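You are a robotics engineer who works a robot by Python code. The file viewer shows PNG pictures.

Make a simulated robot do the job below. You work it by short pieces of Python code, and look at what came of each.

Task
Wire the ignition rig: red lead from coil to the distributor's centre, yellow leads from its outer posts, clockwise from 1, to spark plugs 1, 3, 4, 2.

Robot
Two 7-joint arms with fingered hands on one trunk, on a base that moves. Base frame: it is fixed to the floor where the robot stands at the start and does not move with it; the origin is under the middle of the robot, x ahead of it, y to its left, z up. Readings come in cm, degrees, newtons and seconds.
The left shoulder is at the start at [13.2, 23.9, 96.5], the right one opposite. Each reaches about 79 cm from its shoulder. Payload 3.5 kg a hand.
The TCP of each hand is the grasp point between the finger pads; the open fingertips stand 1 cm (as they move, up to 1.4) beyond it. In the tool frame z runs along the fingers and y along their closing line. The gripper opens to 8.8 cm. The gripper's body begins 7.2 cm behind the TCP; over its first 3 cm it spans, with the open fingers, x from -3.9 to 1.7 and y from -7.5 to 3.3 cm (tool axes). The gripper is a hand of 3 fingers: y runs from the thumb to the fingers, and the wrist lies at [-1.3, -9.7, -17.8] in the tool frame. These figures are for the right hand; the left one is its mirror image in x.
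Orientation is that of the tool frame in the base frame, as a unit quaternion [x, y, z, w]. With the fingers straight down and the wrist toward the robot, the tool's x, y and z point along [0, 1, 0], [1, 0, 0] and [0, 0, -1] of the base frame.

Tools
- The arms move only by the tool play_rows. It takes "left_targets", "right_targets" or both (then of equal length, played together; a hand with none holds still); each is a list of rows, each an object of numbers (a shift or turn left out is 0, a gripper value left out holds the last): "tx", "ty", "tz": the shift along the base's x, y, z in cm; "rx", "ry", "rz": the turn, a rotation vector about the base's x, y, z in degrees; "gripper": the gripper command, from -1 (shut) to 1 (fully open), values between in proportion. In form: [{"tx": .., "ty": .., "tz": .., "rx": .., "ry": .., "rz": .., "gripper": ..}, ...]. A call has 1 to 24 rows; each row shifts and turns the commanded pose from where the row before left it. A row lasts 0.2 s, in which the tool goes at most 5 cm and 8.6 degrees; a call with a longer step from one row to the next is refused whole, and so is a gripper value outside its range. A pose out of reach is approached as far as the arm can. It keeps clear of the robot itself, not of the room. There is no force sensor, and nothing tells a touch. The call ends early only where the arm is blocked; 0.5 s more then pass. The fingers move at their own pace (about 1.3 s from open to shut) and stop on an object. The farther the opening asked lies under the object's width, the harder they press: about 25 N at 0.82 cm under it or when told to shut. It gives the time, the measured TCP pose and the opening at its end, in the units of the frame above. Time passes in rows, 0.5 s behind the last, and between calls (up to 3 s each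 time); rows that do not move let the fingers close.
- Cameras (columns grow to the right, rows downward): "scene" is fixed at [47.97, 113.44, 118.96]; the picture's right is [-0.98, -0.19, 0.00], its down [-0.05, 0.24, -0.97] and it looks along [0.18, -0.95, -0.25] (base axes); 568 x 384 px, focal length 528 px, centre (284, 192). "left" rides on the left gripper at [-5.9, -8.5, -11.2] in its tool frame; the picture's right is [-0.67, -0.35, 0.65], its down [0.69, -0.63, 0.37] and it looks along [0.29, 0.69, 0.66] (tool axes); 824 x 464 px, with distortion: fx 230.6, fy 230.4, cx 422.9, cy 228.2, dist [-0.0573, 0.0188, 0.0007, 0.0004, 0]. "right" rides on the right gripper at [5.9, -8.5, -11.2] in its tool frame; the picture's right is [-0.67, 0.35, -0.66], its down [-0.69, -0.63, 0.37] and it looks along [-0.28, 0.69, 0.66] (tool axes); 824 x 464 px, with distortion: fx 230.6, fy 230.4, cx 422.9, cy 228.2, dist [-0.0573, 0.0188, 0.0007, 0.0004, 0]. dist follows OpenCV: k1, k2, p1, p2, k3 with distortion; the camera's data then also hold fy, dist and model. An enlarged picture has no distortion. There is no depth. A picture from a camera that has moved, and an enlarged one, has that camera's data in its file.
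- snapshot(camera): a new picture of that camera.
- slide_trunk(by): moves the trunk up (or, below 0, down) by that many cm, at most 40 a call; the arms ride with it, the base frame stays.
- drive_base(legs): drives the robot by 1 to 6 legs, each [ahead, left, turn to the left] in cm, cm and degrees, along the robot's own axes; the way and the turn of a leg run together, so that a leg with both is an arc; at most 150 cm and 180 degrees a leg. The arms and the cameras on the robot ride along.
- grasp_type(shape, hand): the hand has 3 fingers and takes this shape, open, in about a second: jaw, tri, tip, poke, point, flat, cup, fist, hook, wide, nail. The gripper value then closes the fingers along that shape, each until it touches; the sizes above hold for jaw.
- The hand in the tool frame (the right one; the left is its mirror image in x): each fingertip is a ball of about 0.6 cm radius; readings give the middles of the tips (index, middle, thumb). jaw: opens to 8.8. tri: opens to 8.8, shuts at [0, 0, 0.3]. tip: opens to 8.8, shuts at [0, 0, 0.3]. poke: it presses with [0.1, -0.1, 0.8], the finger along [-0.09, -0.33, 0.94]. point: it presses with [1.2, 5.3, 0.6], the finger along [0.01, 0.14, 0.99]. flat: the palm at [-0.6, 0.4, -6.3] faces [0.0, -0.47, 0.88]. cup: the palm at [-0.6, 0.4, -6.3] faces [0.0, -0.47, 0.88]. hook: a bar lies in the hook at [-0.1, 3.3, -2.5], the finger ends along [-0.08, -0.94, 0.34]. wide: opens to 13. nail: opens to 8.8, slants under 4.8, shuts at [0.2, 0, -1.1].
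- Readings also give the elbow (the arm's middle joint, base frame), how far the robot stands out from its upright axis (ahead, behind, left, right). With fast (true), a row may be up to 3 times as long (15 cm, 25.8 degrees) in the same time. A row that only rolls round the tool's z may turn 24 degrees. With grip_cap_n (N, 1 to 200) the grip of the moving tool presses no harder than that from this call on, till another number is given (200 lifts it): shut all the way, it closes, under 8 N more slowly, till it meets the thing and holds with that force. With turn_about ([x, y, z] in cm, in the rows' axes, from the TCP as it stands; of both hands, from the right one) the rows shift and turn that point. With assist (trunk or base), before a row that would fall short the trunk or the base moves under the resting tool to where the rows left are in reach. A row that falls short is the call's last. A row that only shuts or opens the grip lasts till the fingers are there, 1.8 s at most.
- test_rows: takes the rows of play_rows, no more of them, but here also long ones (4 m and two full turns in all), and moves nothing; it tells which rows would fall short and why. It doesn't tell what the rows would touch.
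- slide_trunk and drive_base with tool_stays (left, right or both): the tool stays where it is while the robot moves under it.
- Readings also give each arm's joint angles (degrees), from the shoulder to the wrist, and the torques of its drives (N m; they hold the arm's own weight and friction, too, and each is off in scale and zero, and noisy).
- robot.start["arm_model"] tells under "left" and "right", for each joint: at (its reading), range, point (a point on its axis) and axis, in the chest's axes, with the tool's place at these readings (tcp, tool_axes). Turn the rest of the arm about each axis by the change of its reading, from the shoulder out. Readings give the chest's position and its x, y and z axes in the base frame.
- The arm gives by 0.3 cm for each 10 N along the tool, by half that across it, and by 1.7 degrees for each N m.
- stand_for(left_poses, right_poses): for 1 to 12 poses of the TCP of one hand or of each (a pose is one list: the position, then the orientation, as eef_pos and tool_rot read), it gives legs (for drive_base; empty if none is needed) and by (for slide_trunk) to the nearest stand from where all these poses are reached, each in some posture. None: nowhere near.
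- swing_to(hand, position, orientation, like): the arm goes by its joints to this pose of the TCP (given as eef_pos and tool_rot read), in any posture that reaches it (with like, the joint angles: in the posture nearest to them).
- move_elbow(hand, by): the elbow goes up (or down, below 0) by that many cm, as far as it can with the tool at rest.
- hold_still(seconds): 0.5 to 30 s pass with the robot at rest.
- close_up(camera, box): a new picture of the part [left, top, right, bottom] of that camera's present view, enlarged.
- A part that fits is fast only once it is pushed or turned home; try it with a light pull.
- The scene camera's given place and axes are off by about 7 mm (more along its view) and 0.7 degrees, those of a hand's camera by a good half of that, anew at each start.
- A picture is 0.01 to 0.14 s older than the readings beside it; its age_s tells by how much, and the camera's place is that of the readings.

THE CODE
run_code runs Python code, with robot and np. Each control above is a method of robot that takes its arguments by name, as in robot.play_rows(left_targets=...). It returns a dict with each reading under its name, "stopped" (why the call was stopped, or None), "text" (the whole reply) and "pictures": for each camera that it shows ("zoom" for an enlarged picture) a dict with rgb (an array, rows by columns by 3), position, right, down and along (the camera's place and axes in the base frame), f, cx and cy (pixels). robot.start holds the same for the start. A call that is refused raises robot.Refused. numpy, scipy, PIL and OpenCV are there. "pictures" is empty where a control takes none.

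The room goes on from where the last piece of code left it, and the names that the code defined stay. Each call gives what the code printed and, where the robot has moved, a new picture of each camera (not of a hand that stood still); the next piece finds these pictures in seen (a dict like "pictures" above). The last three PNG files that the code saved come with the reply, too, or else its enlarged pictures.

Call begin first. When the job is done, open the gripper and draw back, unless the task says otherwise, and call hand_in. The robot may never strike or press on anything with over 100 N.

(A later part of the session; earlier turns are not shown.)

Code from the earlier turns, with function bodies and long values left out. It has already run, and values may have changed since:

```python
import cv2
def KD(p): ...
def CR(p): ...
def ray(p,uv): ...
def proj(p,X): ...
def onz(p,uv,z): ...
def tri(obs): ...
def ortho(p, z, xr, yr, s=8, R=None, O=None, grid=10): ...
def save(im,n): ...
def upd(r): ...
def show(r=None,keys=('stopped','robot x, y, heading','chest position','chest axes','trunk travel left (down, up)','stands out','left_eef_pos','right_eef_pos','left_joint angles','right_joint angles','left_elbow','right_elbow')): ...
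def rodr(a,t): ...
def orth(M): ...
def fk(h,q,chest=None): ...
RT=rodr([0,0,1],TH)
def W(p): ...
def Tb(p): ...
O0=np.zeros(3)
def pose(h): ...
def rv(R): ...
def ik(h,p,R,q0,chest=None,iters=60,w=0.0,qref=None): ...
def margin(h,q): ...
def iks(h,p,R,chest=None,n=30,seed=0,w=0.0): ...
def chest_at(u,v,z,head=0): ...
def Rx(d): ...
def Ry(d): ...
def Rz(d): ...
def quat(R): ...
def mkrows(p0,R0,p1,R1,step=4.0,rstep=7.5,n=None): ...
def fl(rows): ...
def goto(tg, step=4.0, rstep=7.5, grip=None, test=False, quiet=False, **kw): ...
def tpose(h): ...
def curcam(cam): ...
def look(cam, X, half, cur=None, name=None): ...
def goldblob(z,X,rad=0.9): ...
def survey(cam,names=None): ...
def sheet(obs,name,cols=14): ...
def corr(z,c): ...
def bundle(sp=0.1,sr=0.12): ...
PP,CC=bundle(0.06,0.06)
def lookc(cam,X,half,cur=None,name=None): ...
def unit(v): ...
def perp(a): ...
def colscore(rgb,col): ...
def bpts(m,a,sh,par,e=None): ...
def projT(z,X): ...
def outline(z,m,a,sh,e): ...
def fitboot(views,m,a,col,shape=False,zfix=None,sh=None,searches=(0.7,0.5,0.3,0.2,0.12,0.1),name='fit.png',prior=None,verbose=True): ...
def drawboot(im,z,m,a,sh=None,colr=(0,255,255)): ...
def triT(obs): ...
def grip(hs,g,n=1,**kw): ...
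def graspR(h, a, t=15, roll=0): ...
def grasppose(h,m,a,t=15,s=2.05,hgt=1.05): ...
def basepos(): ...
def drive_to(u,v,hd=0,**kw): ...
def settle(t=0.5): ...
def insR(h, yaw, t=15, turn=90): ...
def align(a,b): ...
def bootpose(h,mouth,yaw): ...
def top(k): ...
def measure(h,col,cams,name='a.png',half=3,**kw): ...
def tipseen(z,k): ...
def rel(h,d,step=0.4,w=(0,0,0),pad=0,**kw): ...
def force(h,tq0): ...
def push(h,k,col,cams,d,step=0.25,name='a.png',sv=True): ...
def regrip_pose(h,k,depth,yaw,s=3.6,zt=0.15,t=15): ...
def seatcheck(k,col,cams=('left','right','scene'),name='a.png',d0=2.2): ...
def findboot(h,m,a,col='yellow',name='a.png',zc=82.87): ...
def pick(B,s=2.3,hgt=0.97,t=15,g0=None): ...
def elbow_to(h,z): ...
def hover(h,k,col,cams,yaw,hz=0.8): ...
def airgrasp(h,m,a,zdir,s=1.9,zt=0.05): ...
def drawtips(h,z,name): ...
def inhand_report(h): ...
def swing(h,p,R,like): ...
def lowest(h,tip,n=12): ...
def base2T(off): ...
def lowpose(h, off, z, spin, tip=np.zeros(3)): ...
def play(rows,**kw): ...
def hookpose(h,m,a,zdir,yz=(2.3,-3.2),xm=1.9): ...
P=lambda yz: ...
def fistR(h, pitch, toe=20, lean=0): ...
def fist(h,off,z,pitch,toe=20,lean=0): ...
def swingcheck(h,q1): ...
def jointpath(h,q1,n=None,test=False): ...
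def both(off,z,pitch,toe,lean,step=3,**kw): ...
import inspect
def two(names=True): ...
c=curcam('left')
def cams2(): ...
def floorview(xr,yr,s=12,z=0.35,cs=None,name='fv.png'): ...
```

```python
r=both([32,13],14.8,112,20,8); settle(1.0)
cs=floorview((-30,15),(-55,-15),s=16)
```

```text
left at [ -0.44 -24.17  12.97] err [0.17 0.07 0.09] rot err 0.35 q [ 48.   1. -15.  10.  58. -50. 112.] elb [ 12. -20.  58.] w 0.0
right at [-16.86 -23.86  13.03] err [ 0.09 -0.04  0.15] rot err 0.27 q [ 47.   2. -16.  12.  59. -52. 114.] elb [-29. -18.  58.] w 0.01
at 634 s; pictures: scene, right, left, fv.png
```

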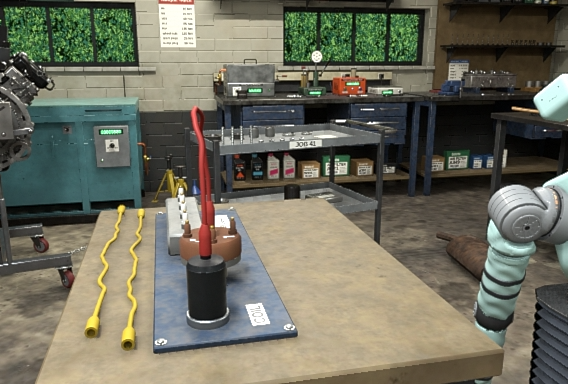

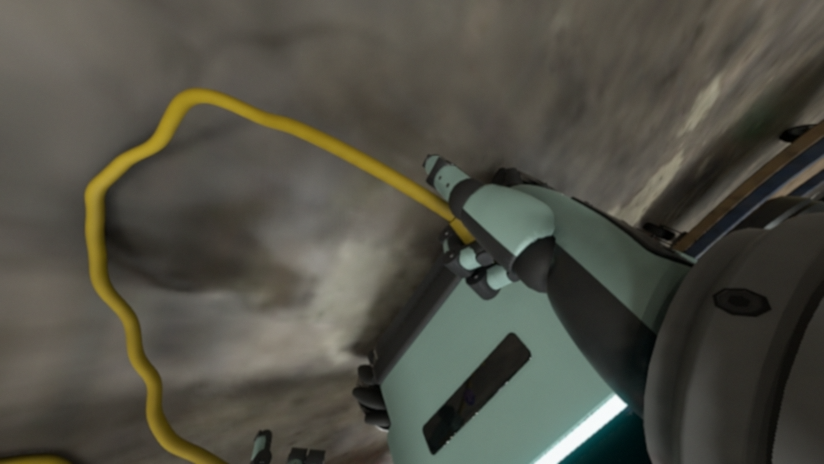

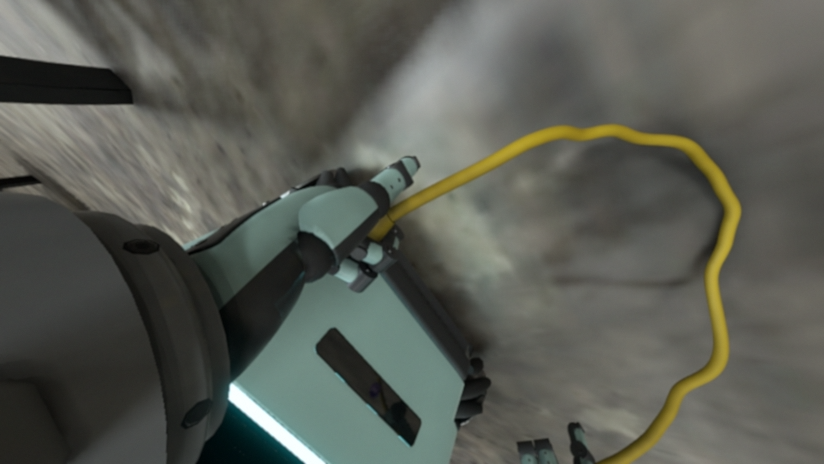

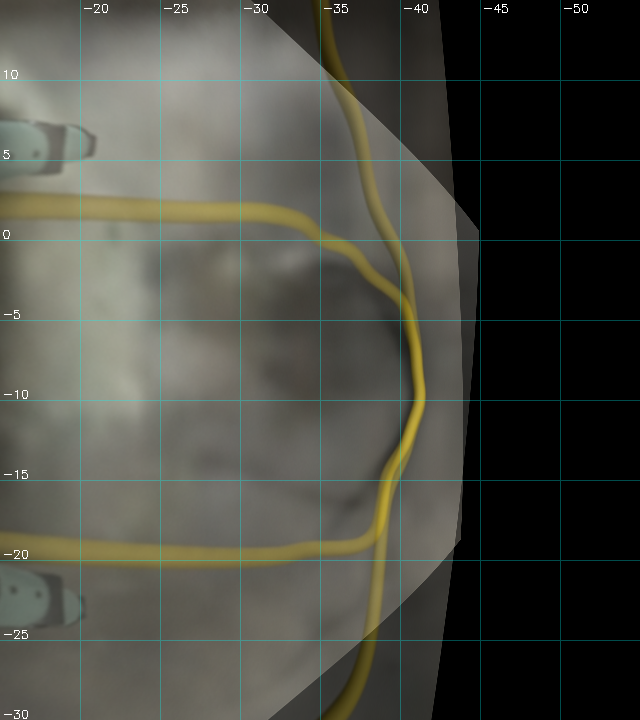

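```python
r=robot.drive_base(legs=[[6,0,0]]); upd(r); print(r['stopped'],basepos()); settle(0.6)
cs=floorview((-30,15),(-60,-20),s=16)
```

```text
None (np.float64(-7.853646208489877), np.float64(2.477083210526559), -91.3)
at 635 s; pictures: scene, right, left, fv.png
```

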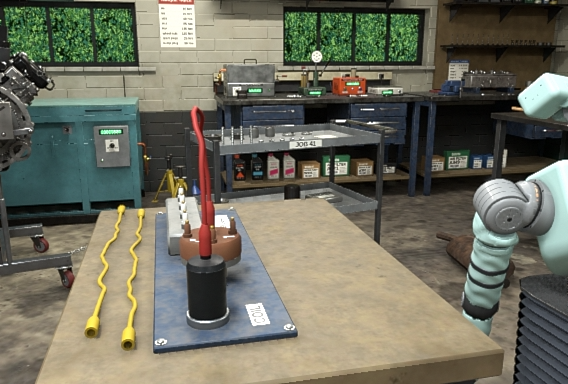

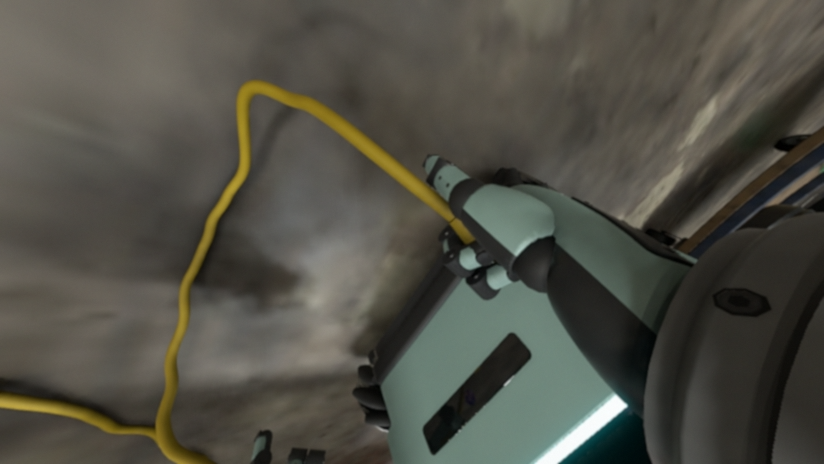

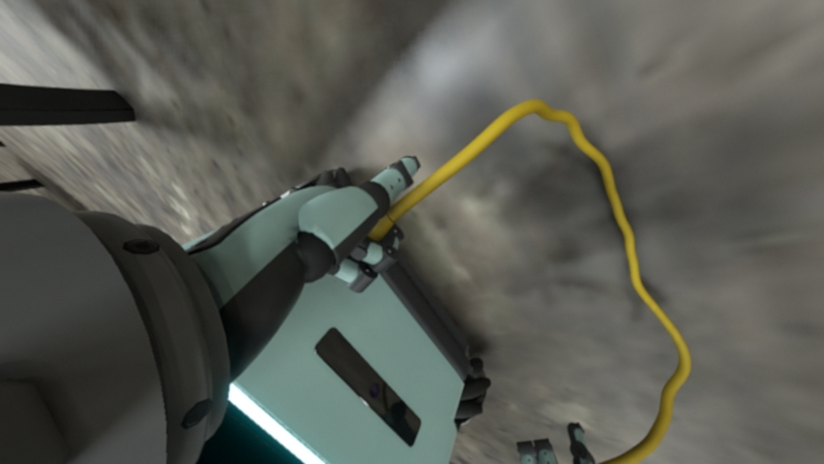

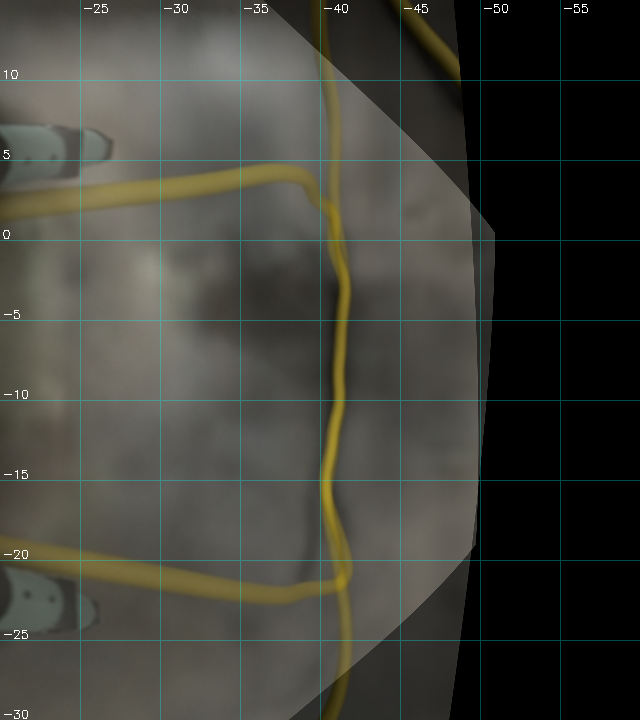

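```python
r=both([35,14],20,98,15,6,quiet=True); settle(0.3)
r=drive_to(-27,-13,-45); print(basepos()); settle(0.8)
cs=floorview((-15,35),(-70,-20),s=14)
```

```text
Traceback (most recent call last):
  File "code97", line 1, in <module>
    r=both([35,14],20,98,15,6,quiet=True); settle(0.3)
                                           ~~~~~~^^^^^
  File "code20", line 3, in settle
    def settle(t=0.5): return upd(robot.hold_still(seconds=t))
                                  ~~~~~~~~~~~~~~~~^^^^^^^^^^^
Refused: 0.3 is not a number from 0.5 to 30
at 637 s; pictures: scene, right, left
```

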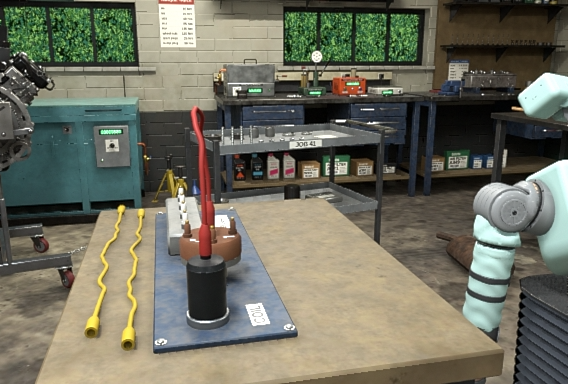

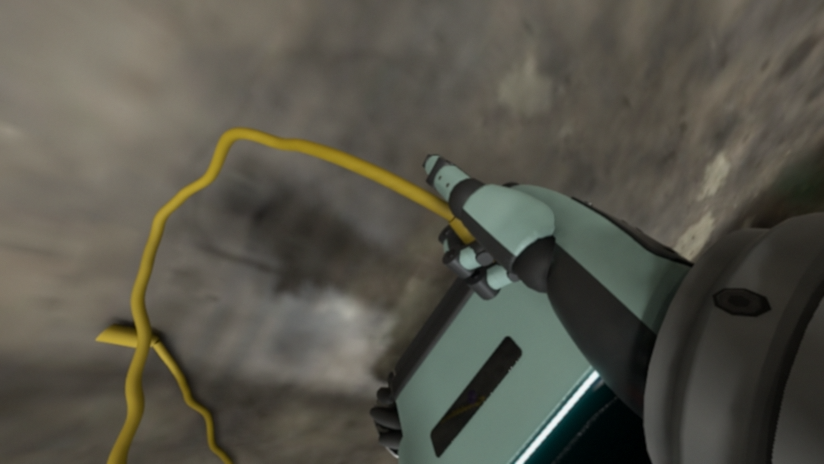

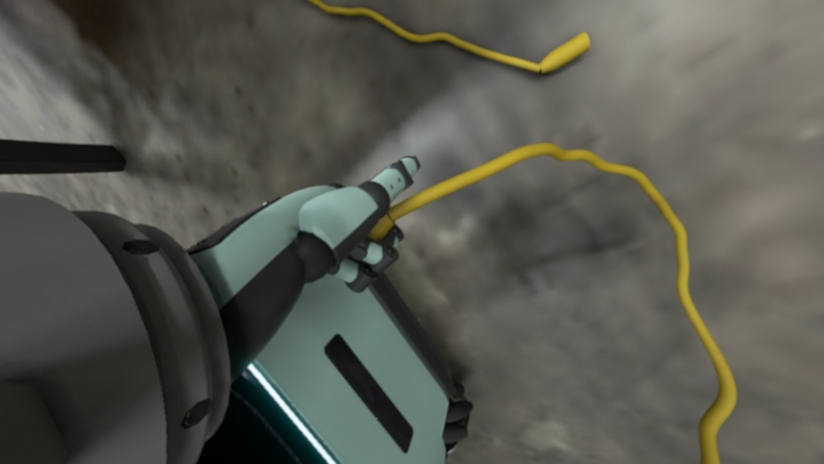

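```python
r=drive_to(-24,-16,-45); print(basepos()); settle(0.8)
cs=floorview((-15,35),(-70,-20),s=14)
for c in ['left','right']:
    try:
        z=lookc(c,np.array([9,-49,0.8]),6,name='z_'+c+'.png')
    except Exception as e: print(c,e)
```

```text
base [-15.2 -20.5 -44.7] None
(np.float64(-15.163668589019128), np.float64(-20.504110683528673), -44.7)
at 641 s; pictures: scene, right, left, fv.png, z_left.png, z_right.png
```

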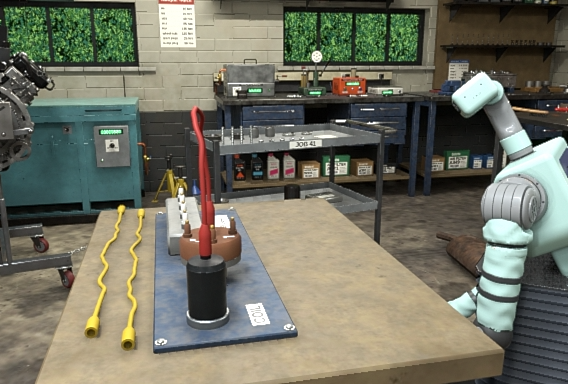

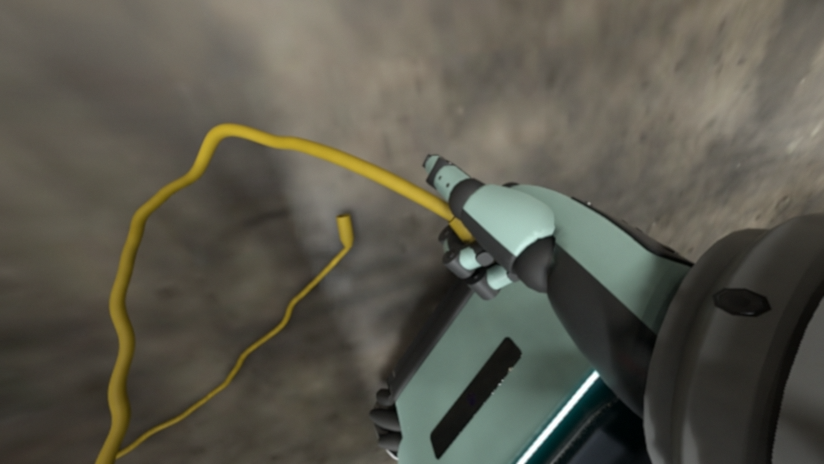

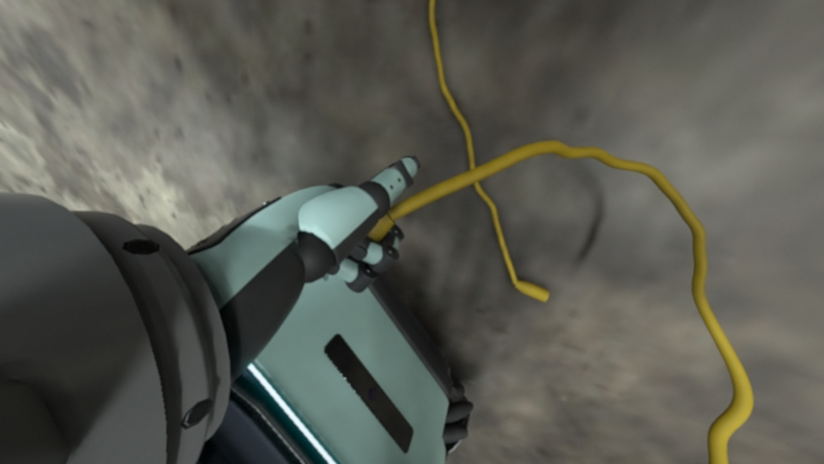

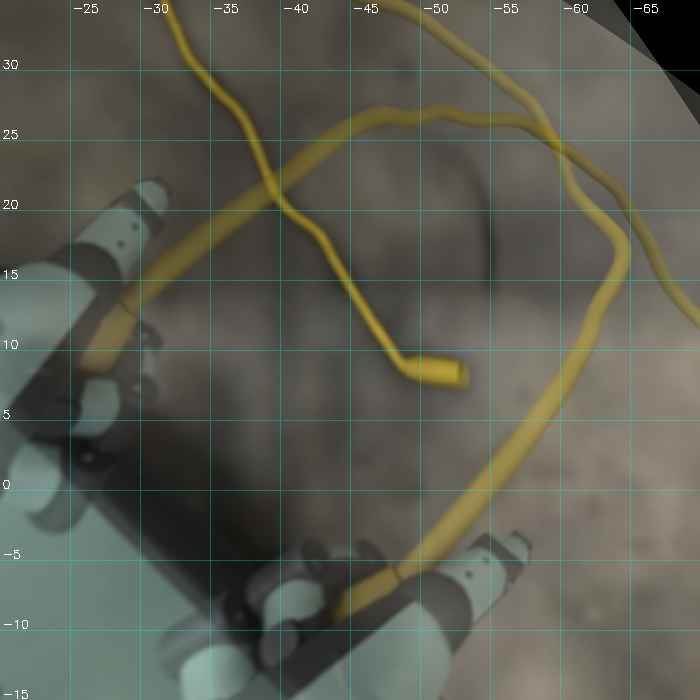

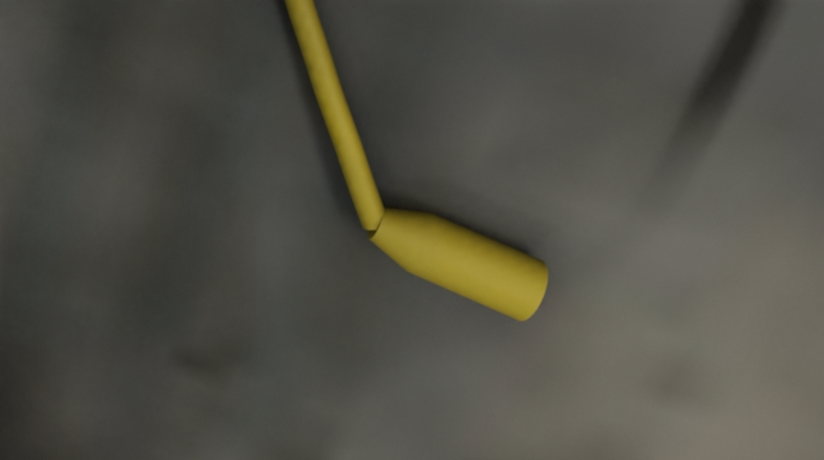

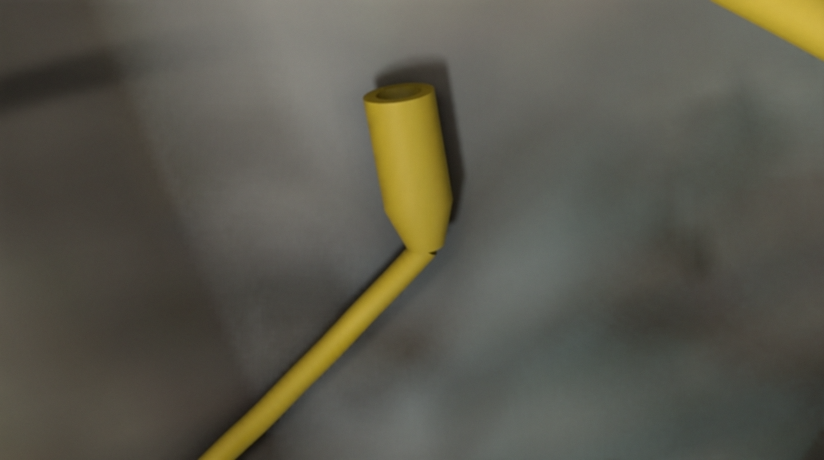

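```python
def drv(u,v,hd,**kw):
    u0,v0,h0=basepos(); th=np.radians((hd-h0+180)%360-180); c,s=np.cos(np.radians(h0)),np.sin(np.radians(h0))
    d=np.array([c*(u-u0)+s*(v-v0),-s*(u-u0)+c*(v-v0)])
    if abs(th)>1e-3:
        Vm=np.array([[np.sin(th),-(1-np.cos(th))],[1-np.cos(th),np.sin(th)]])/th; d=np.linalg.solve(Vm,d)
    r=robot.drive_base(legs=[[float(d[0]),float(d[1]),float(np.degrees(th))]],**kw); upd(r)
    print('base',np.round(basepos(),1),r['stopped']); return r
zl_=lookc('left',np.array([9,-49,0.8]),6); zr_=lookc('right',np.array([9,-49,0.8]),6)
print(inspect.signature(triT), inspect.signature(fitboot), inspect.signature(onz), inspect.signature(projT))
print(zl_['rgb'].shape, zl_['f'], Tb(zl_['position']), Tb(zr_['position']))
try:
    print(triT([(zl_,(377,222)),(zr_,(424,248))]))
except Exception as e: print(e)
```

```text
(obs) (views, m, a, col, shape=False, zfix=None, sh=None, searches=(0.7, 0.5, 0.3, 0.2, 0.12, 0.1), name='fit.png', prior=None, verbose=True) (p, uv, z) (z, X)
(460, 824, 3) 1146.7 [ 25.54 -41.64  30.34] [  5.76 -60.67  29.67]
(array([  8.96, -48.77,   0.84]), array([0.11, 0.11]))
at 641 s; pictures: 975_zoom.png, 977_zoom.png
```

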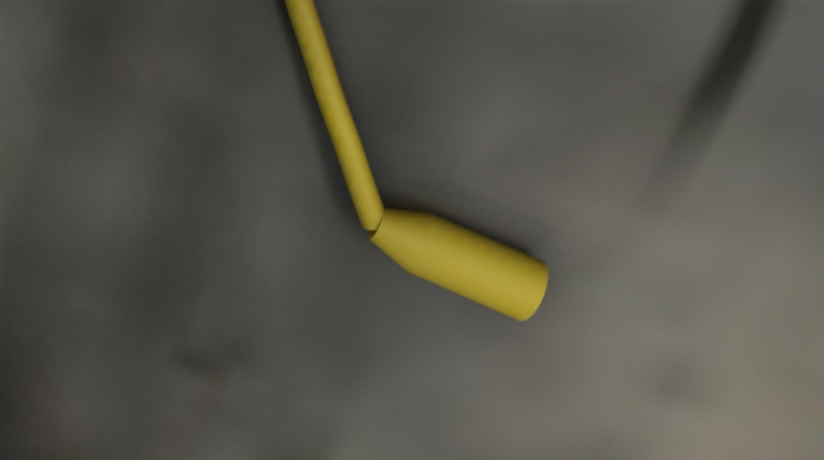

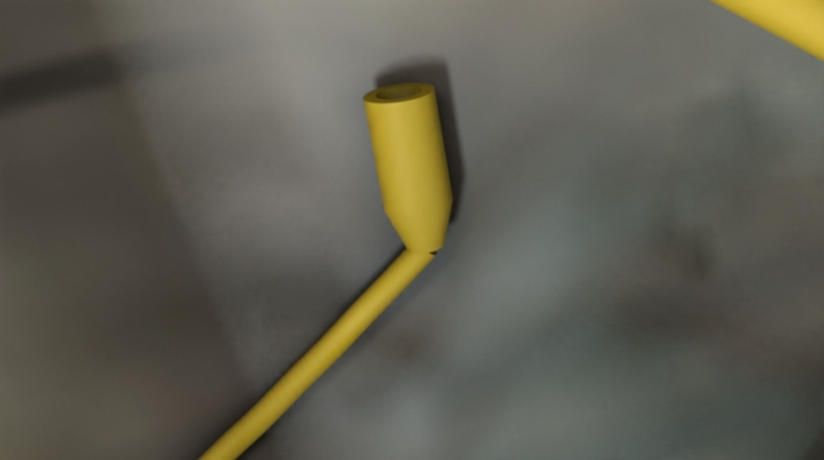

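```python
print(triT([(zl_,(534,291)),(zr_,(399,93))]))
res=fitboot([zl_,zr_],np.array([8.6,-53.0,0.85]),unit(np.array([0.4,4.2,0.])),'y' if 'y' in ['y'] else 'yellow')
print(res)
# cable heights by plane intersection
for uvl in [(365,195),(345,140),(322,75),(300,5)]:
    best=None
    for z in np.arange(-0.5,2,0.02):
        X=Tb(onz(zl_,uvl,z)); q=projT(zr_,X)
        q=np.ravel(q)
        a=np.array([420,256.]);b=np.array([213,458.]); n=np.array([-(b-a)[1],(b-a)[0]]);n/=np.linalg.norm(n)
        e=abs((q-a)@n)
        if best is None or e<best[0]: best=(e,X,q)
    print(uvl,best)
```

```text
(array([  8.4 , -53.  ,   0.84]), array([0.14, 0.14]))
mouth [  8.61 -51.72   0.76] axis [0.297, 0.896, 0.331] n [34, 10] med 0.018 sd [0.016, 0.033, 0.033, 0.031, 0.05] 
(array([  8.61, -51.72,   0.76]), array([0.3 , 0.9 , 0.33]))
(365, 195) (np.float64(0.011030674371902194), array([ 10.23, -48.1 ,   1.76]), array([377.7 , 297.26]))
(345, 140) (np.float64(0.038213674651146334), array([ 11.37, -47.24,   1.3 ]), array([343.27, 330.93]))
(322, 75) (np.float64(0.06332551170106626), array([ 12.77, -46.22,   0.82]), array([301.89, 371.35]))
(300, 5) (np.float64(0.05261151676644715), array([ 14.43, -45.14,   0.62]), array([251.13, 420.87]))
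at 641 s; pictures: fit.png
```

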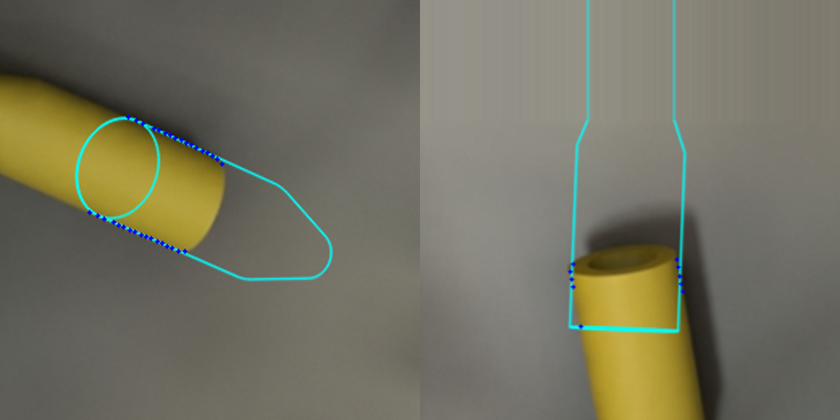

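```python
def rf(ahead,left):
    u0,v0,h0=basepos(); c,s=np.cos(np.radians(h0)),np.sin(np.radians(h0)); return np.array([u0+c*ahead-s*left,v0+s*ahead+c*left])
def torf(X):
    u0,v0,h0=basepos(); c,s=np.cos(np.radians(h0)),np.sin(np.radians(h0)); d=np.array(X[:2])-[u0,v0]; return np.array([c*d[0]+s*d[1],-s*d[0]+c*d[1]])
NECK=np.array([8.96,-48.77])
hd=-47; d=np.array([np.cos(np.radians(hd)),np.sin(np.radians(hd))])
p=NECK-d*52.5
drv(p[0],p[1],hd)
r=both([32,13],14.8,110,20,8,quiet=True); settle(0.8)
print(torf(NECK))
cs=floorview((-10,25),(-60,-25),s=20)
```

```text
base [-26.8 -10.5 -46.7] None
[52.31 -0.2 ]
at 644 s; pictures: scene, right, left, fv.png
```

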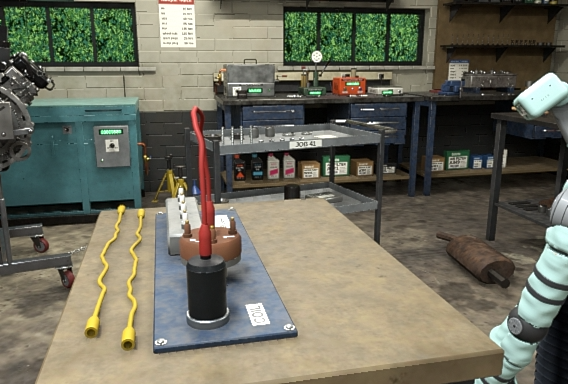

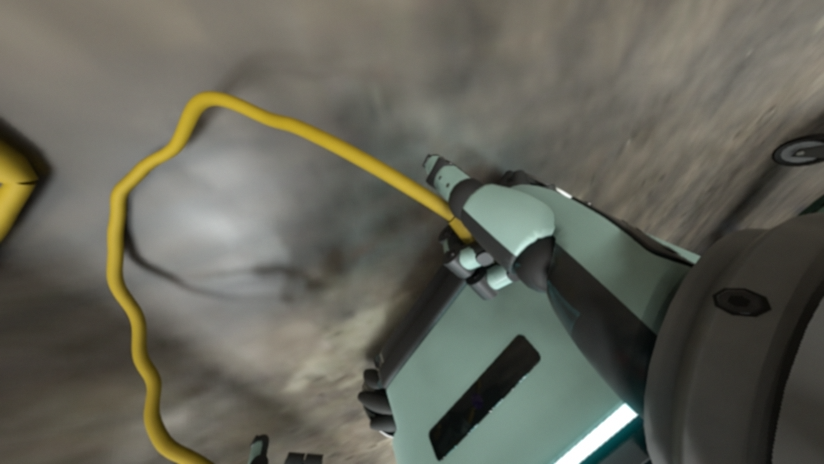

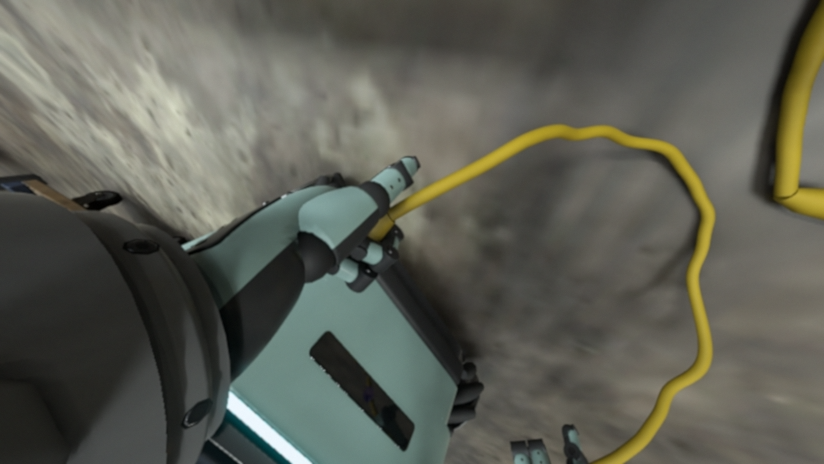

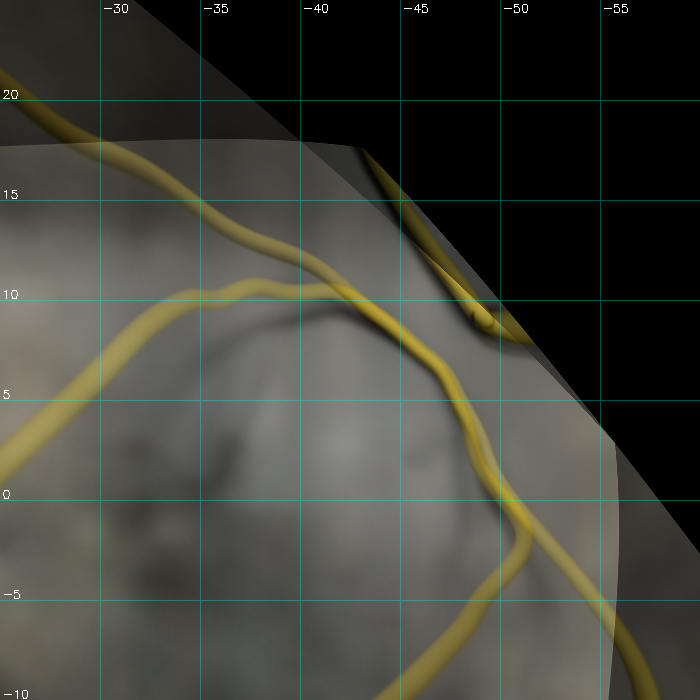

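```python
FR={'hd':-47,'o':np.array([8.96,-48.77,0])}
def fvimg(xr=(-10,6),yr=(-12,12),s=20,z=0.5,cs=None,mode='avg'):
    cs=cs or cams2()
    Rm=RT@Rz(FR['hd']); O=W(FR['o'])
    a=np.array(ortho(cs['left'],z,xr,yr,s,R=Rm,O=O,grid=5)).astype(float); b=np.array(ortho(cs['right'],z,xr,yr,s,R=Rm,O=O,grid=5)).astype(float)
    ma=(a.sum(2)>5)[...,None]; mb=(b.sum(2)>5)[...,None]
    im=(a*ma+b*mb)/np.maximum(ma*1.+mb*1.,1)
    return im.astype(np.uint8)
def sheet2(ims,n=3,name='seq.png'):
    h,w=ims[0].shape[:2]; rows=(len(ims)+n-1)//n
    out=np.zeros((rows*(h+4),n*(w+4),3),np.uint8)
    for i,m in enumerate(ims):
        m=m.copy(); cv2.putText(m,str(i),(w-30,h-10),cv2.FONT_HERSHEY_SIMPLEX,0.8,(255,80,80),2)
        out[(i//n)*(h+4):(i//n)*(h+4)+h,(i%n)*(w+4):(i%n)*(w+4)+w]=m
    save(out,name)
print(Rz(30))
r=both([32,13],14.8,113,20,8,quiet=True)
ims=[fvimg()]
for leg in [[0.7,-5,0],[0.7,10,0],[0.7,-10,0],[0.7,10,0],[0.7,-10,0]]:
    upd(robot.drive_base(legs=[leg])); print(np.round(torf(NECK),1)); ims.append(fvimg())
sheet2(ims)
```

```text
[[ 0.87 -0.5   0.  ]
 [ 0.5   0.87  0.  ]
 [ 0.    0.    1.  ]]
[52.1  4.8]
[51.5 -5.9]
[50.6  4.5]
[50.1 -5.4]
[49.3  4.1]
at 651 s; pictures: scene, right, left, seq.png
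```

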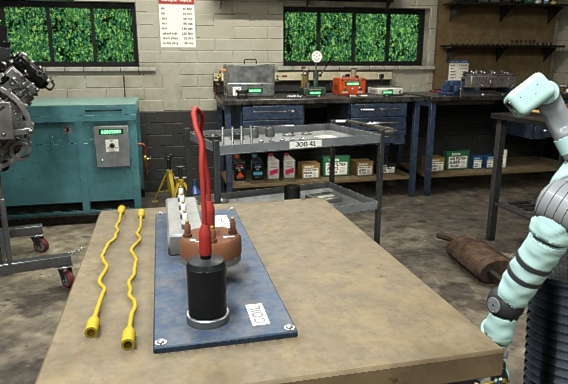

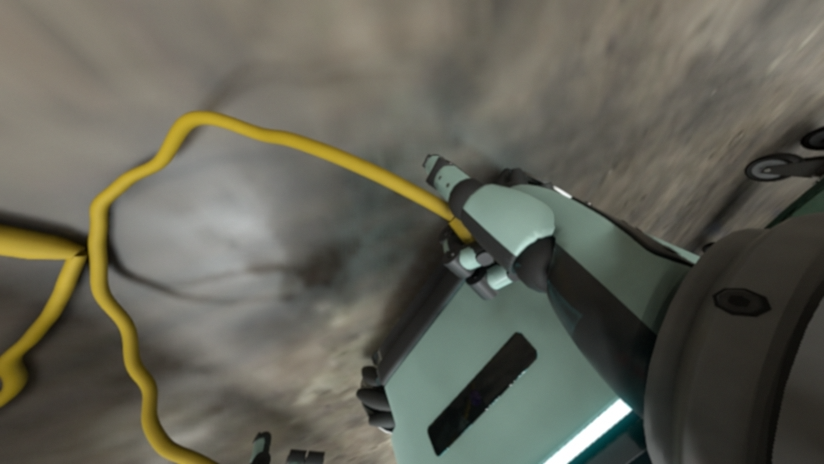

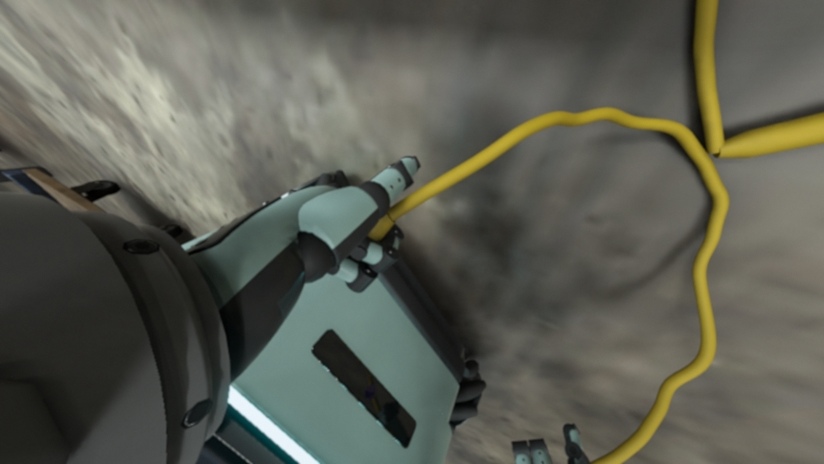

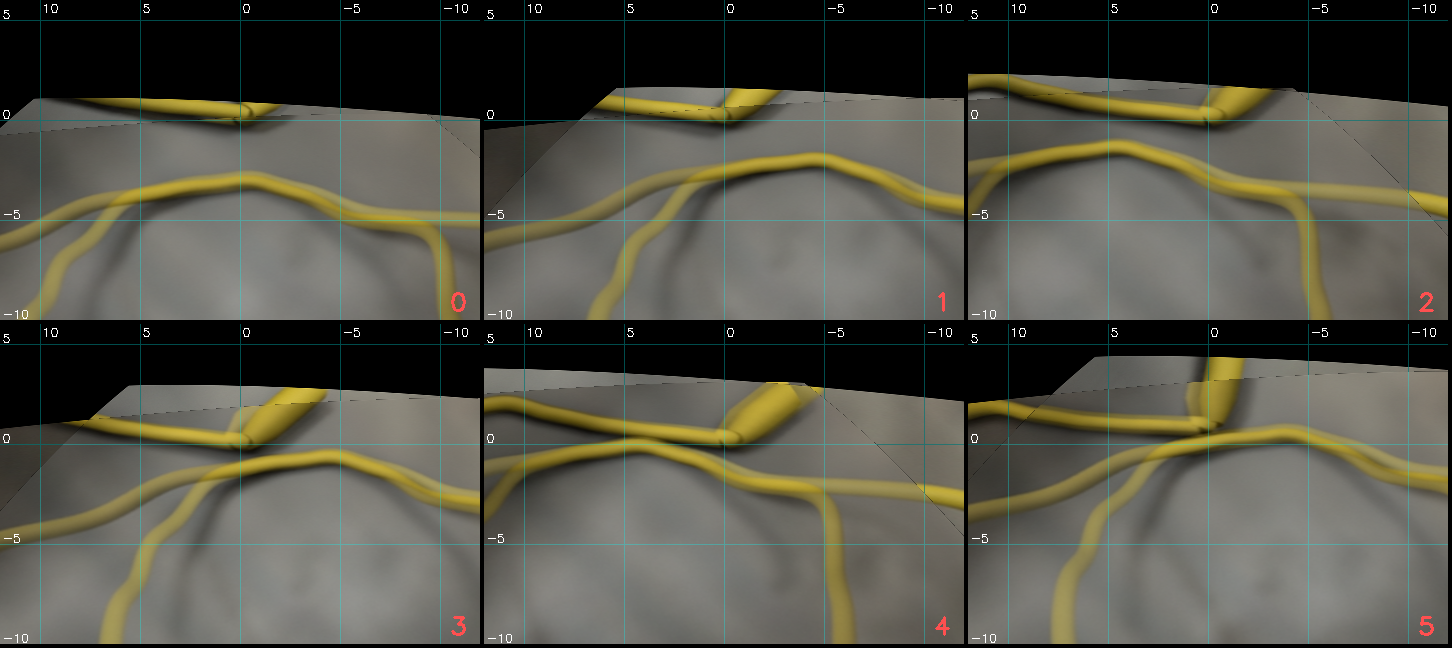

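```python
def zz(X,half=5,name='zz.png'):
    ims=[]
    for c in ['left','right']:
        try: ims.append(lookc(c,np.array(X,float),half))
        except Exception as e: print(c,e)
    hh=max(i['rgb'].shape[0] for i in ims)
    save(np.hstack([np.pad(i['rgb'],((0,hh-i['rgb'].shape[0]),(0,0),(0,0))) for i in ims]),name); return ims
Z=zz([9.3,-49.1,0.7],4)
print([Tb(z['position']) for z in Z])
```

```text
[array([ 11.71, -37.62,  23.12]), array([ -9.38, -56.16,  22.46])]
at 651 s; pictures: zz.png
```

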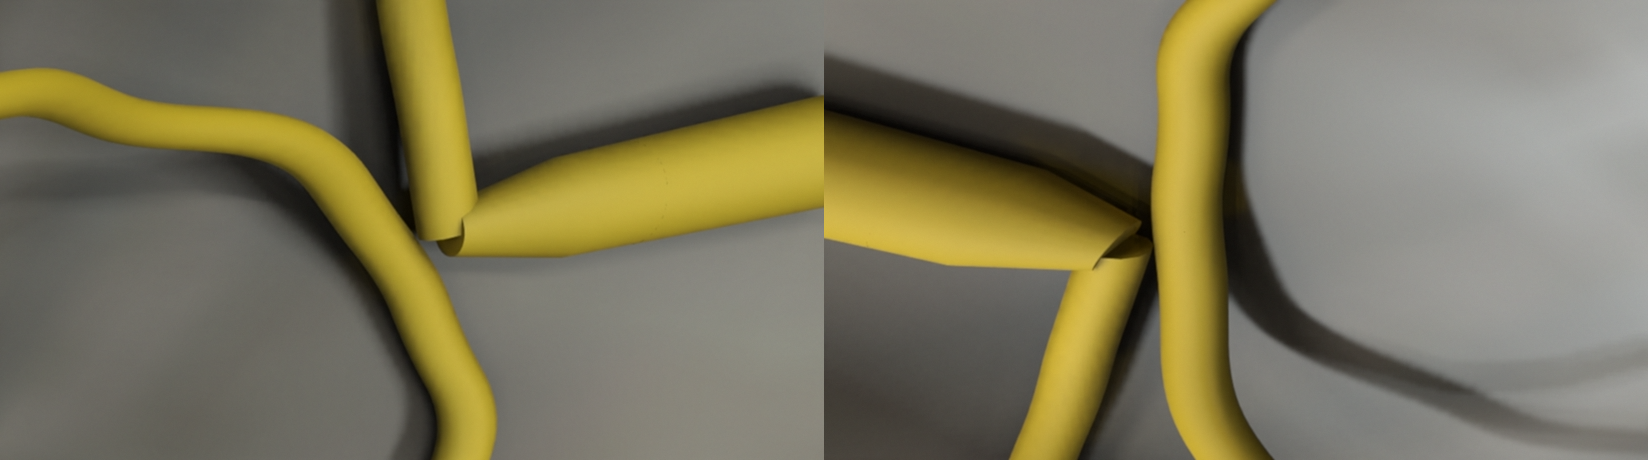

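```python
def bdir(ahead,left):
    h0=np.radians(basepos()[2]+23.5); c,s=np.cos(h0),np.sin(h0); return np.array([c*ahead-s*left,s*ahead+c*left])
def rows2(steps,**kw):
    rows=[]
    for st in steps:
        d=bdir(st[0],st[1]); rows.append({'tx':float(d[0]),'ty':float(d[1]),'tz':float(st[2]) if len(st)>2 else 0.})
    r=robot.play_rows(left_targets=rows,right_targets=rows,**kw); upd(r)
    if r['stopped'] or 'short' in r['text'][:300]: print(r['stopped'],r['text'][:300])
    return r
def saw(n,amp,fwd,per=2,**kw):
    st=[]
    for i in range(n):
        for sgn,k in [(-1,per//2 or 1),(1,per),(-1,per//2 or 1)]:
            for j in range(k):
                st.append([0,sgn*amp*(2 if sgn>0 else 1)/k])
    for s_ in st: s_[0]=fwd/len(st)
    return rows2(st,**kw)
upd(robot.drive_base(legs=[[-1.5,0,0]]))
r=both([28.5,13],14.2,116,20,8)
upd(robot.drive_base(legs=[[2.5,4.3,0]])); print(torf(NECK))
ims=[fvimg()]
for i in range(2):
    saw(2,2.0,0.8); ims.append(fvimg())
sheet2(ims)
```

```text
!! ['left hand out of reach, approached as far as the arm can: row 2 (row 2: the arm is stretched; short by 1.0 cm and 1.0 degrees)', 'right hand out of reach, approached as far as the arm can: row 2 (row 2: the arm is stretched; short by 2.1 cm and 3.0 degrees)']
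STOPPED short
left at [ -2.76 -30.95  12.9 ] err [ 0.56 -0.66  0.53] rot err 1.47 q [ 49.   0. -16.   3.  63. -49. 107.] elb [  4. -22.  59.] w 0.0
right at [-13.79 -42.67  12.87] err [ 1.35 -1.24  0.5 ] rot err 2.43 q [ 46.   1. -19.  12.  61. -52. 113.] elb [-26. -48.  58.] w 0.01
[48.16  0.46]
at 657 s; pictures: scene, right, left, seq.png
```

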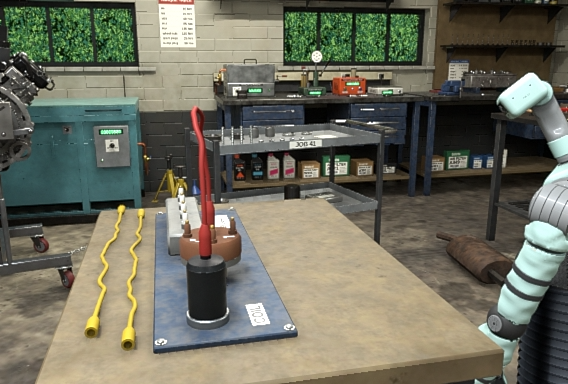

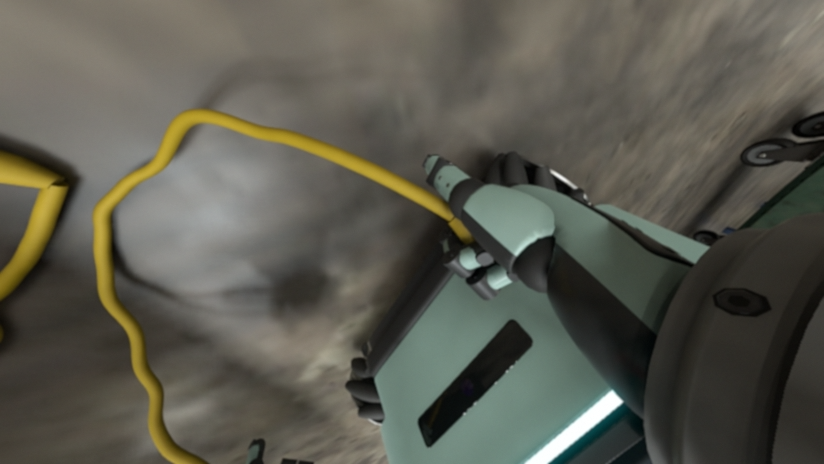

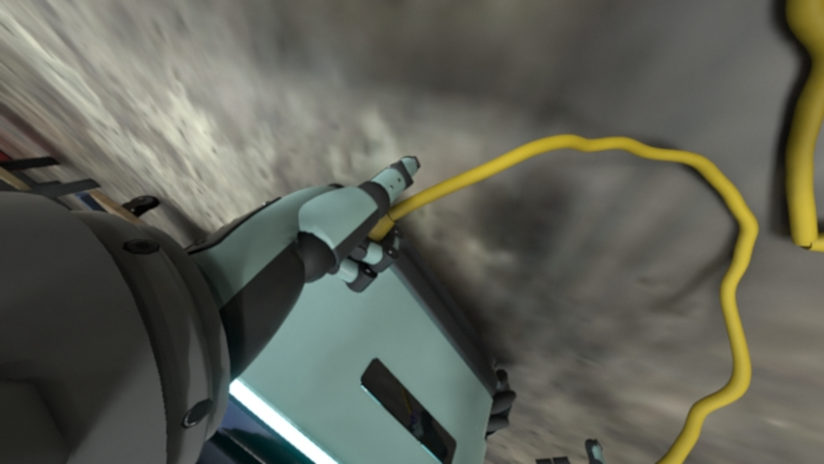

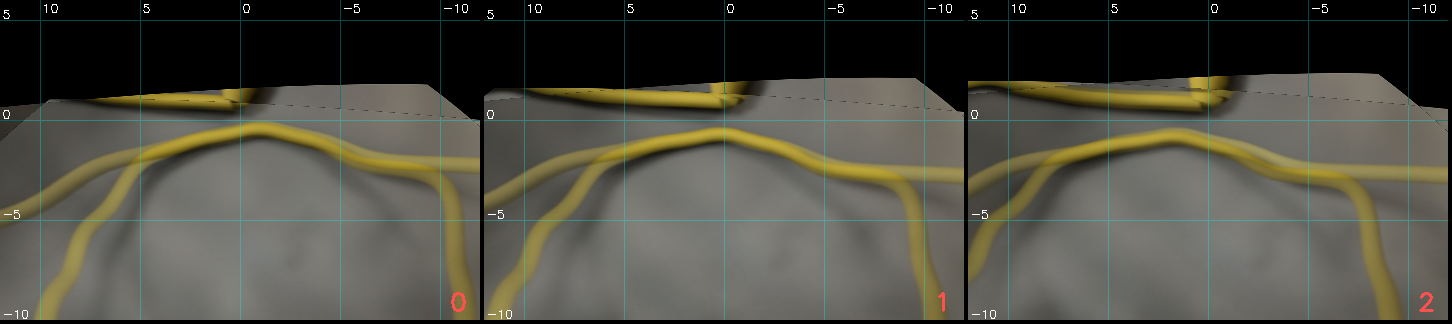

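```python
upd(robot.drive_base(legs=[[-2.5,0,0]]))
r=both([32,13],16,110,20,8,quiet=True); r=both([32,13],15.0,115,20,8)
print(torf(NECK))
ims=[fvimg()]
for i in range(2):
    n=torf(NECK)
    upd(robot.drive_base(legs=[[0.25,n[1]-2.0,0],[0.25,4,0],[0.25,-4,0],[0.25,2,0]])); print(np.round(torf(NECK),1)); ims.append(fvimg())
sheet2(ims)
```

```text
!! ['right hand out of reach, approached as far as the arm can: row 1 (row 1: the arm is stretched; short by 0.4 cm and 2.0 degrees)']
STOPPED short
left at [  2.18 -29.82  13.41] err [-0.04 -0.03  0.27] rot err 1.00 q [ 47.   2. -19.  14.  62. -55. 116.] elb [  8. -17.  58.] w 0.0
right at [ -9.5  -41.22  13.33] err [ 0.1  -0.22  0.19] rot err 1.67 q [ 47.   0.  -7.  12.  50. -55. 114.] elb [-22. -46.  58.] w 0.01
[50.81 -0.03]
[49.8  0.2]
[48.8  0. ]
at 665 s; pictures: scene, right, left, seq.png
```

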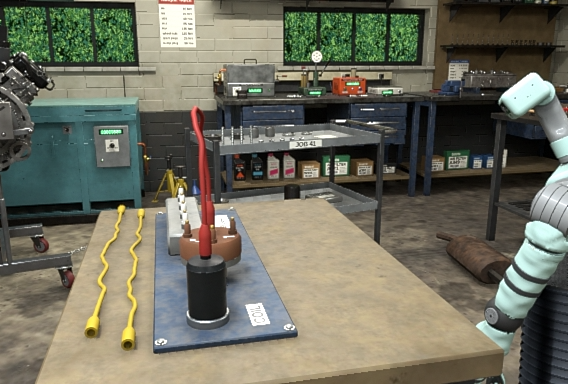

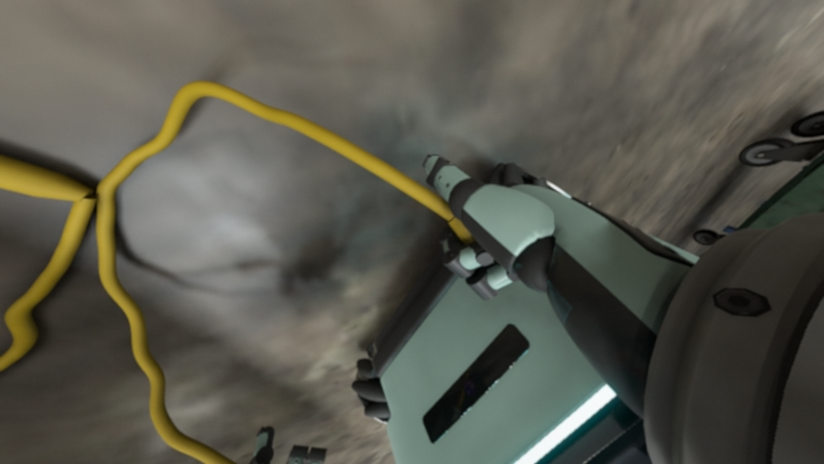

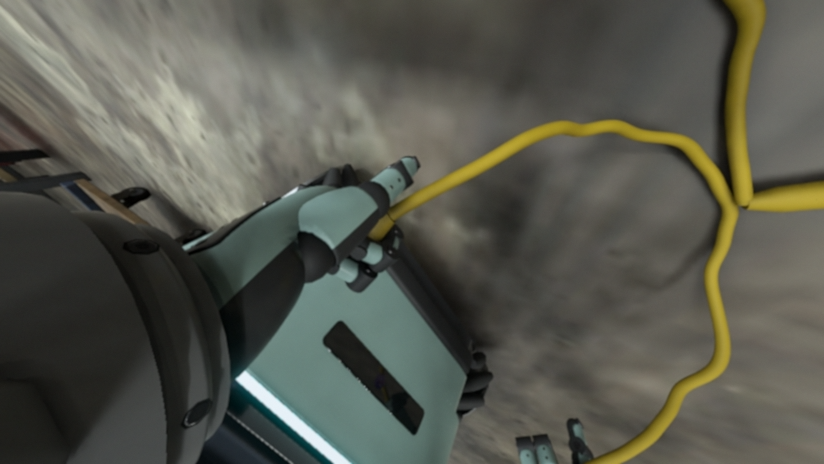

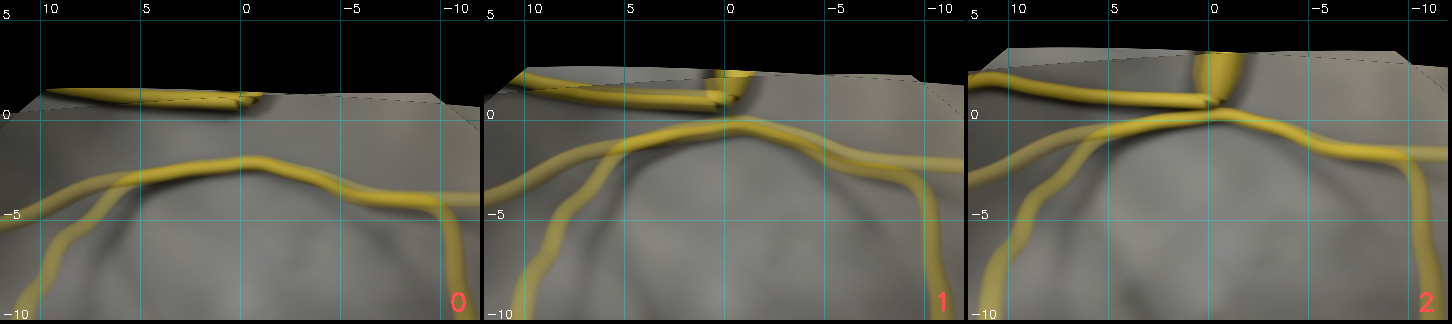

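```python
ims=[]
for i in range(3):
    n=torf(NECK)
    upd(robot.drive_base(legs=[[0.25,n[1]+0.3-2.0,0],[0.25,4,0],[0.25,-4,0],[0.25,2,0]])); print(np.round(torf(NECK),1)); ims.append(fvimg((-7,9)))
sheet2(ims)
Z=zz([10,-50,0.7],4)
```

```text
[47.8 -0.6]
[46.7 -0.4]
[45.5 -0.1]
at 671 s; pictures: scene, right, left, seq.png, zz.png
```

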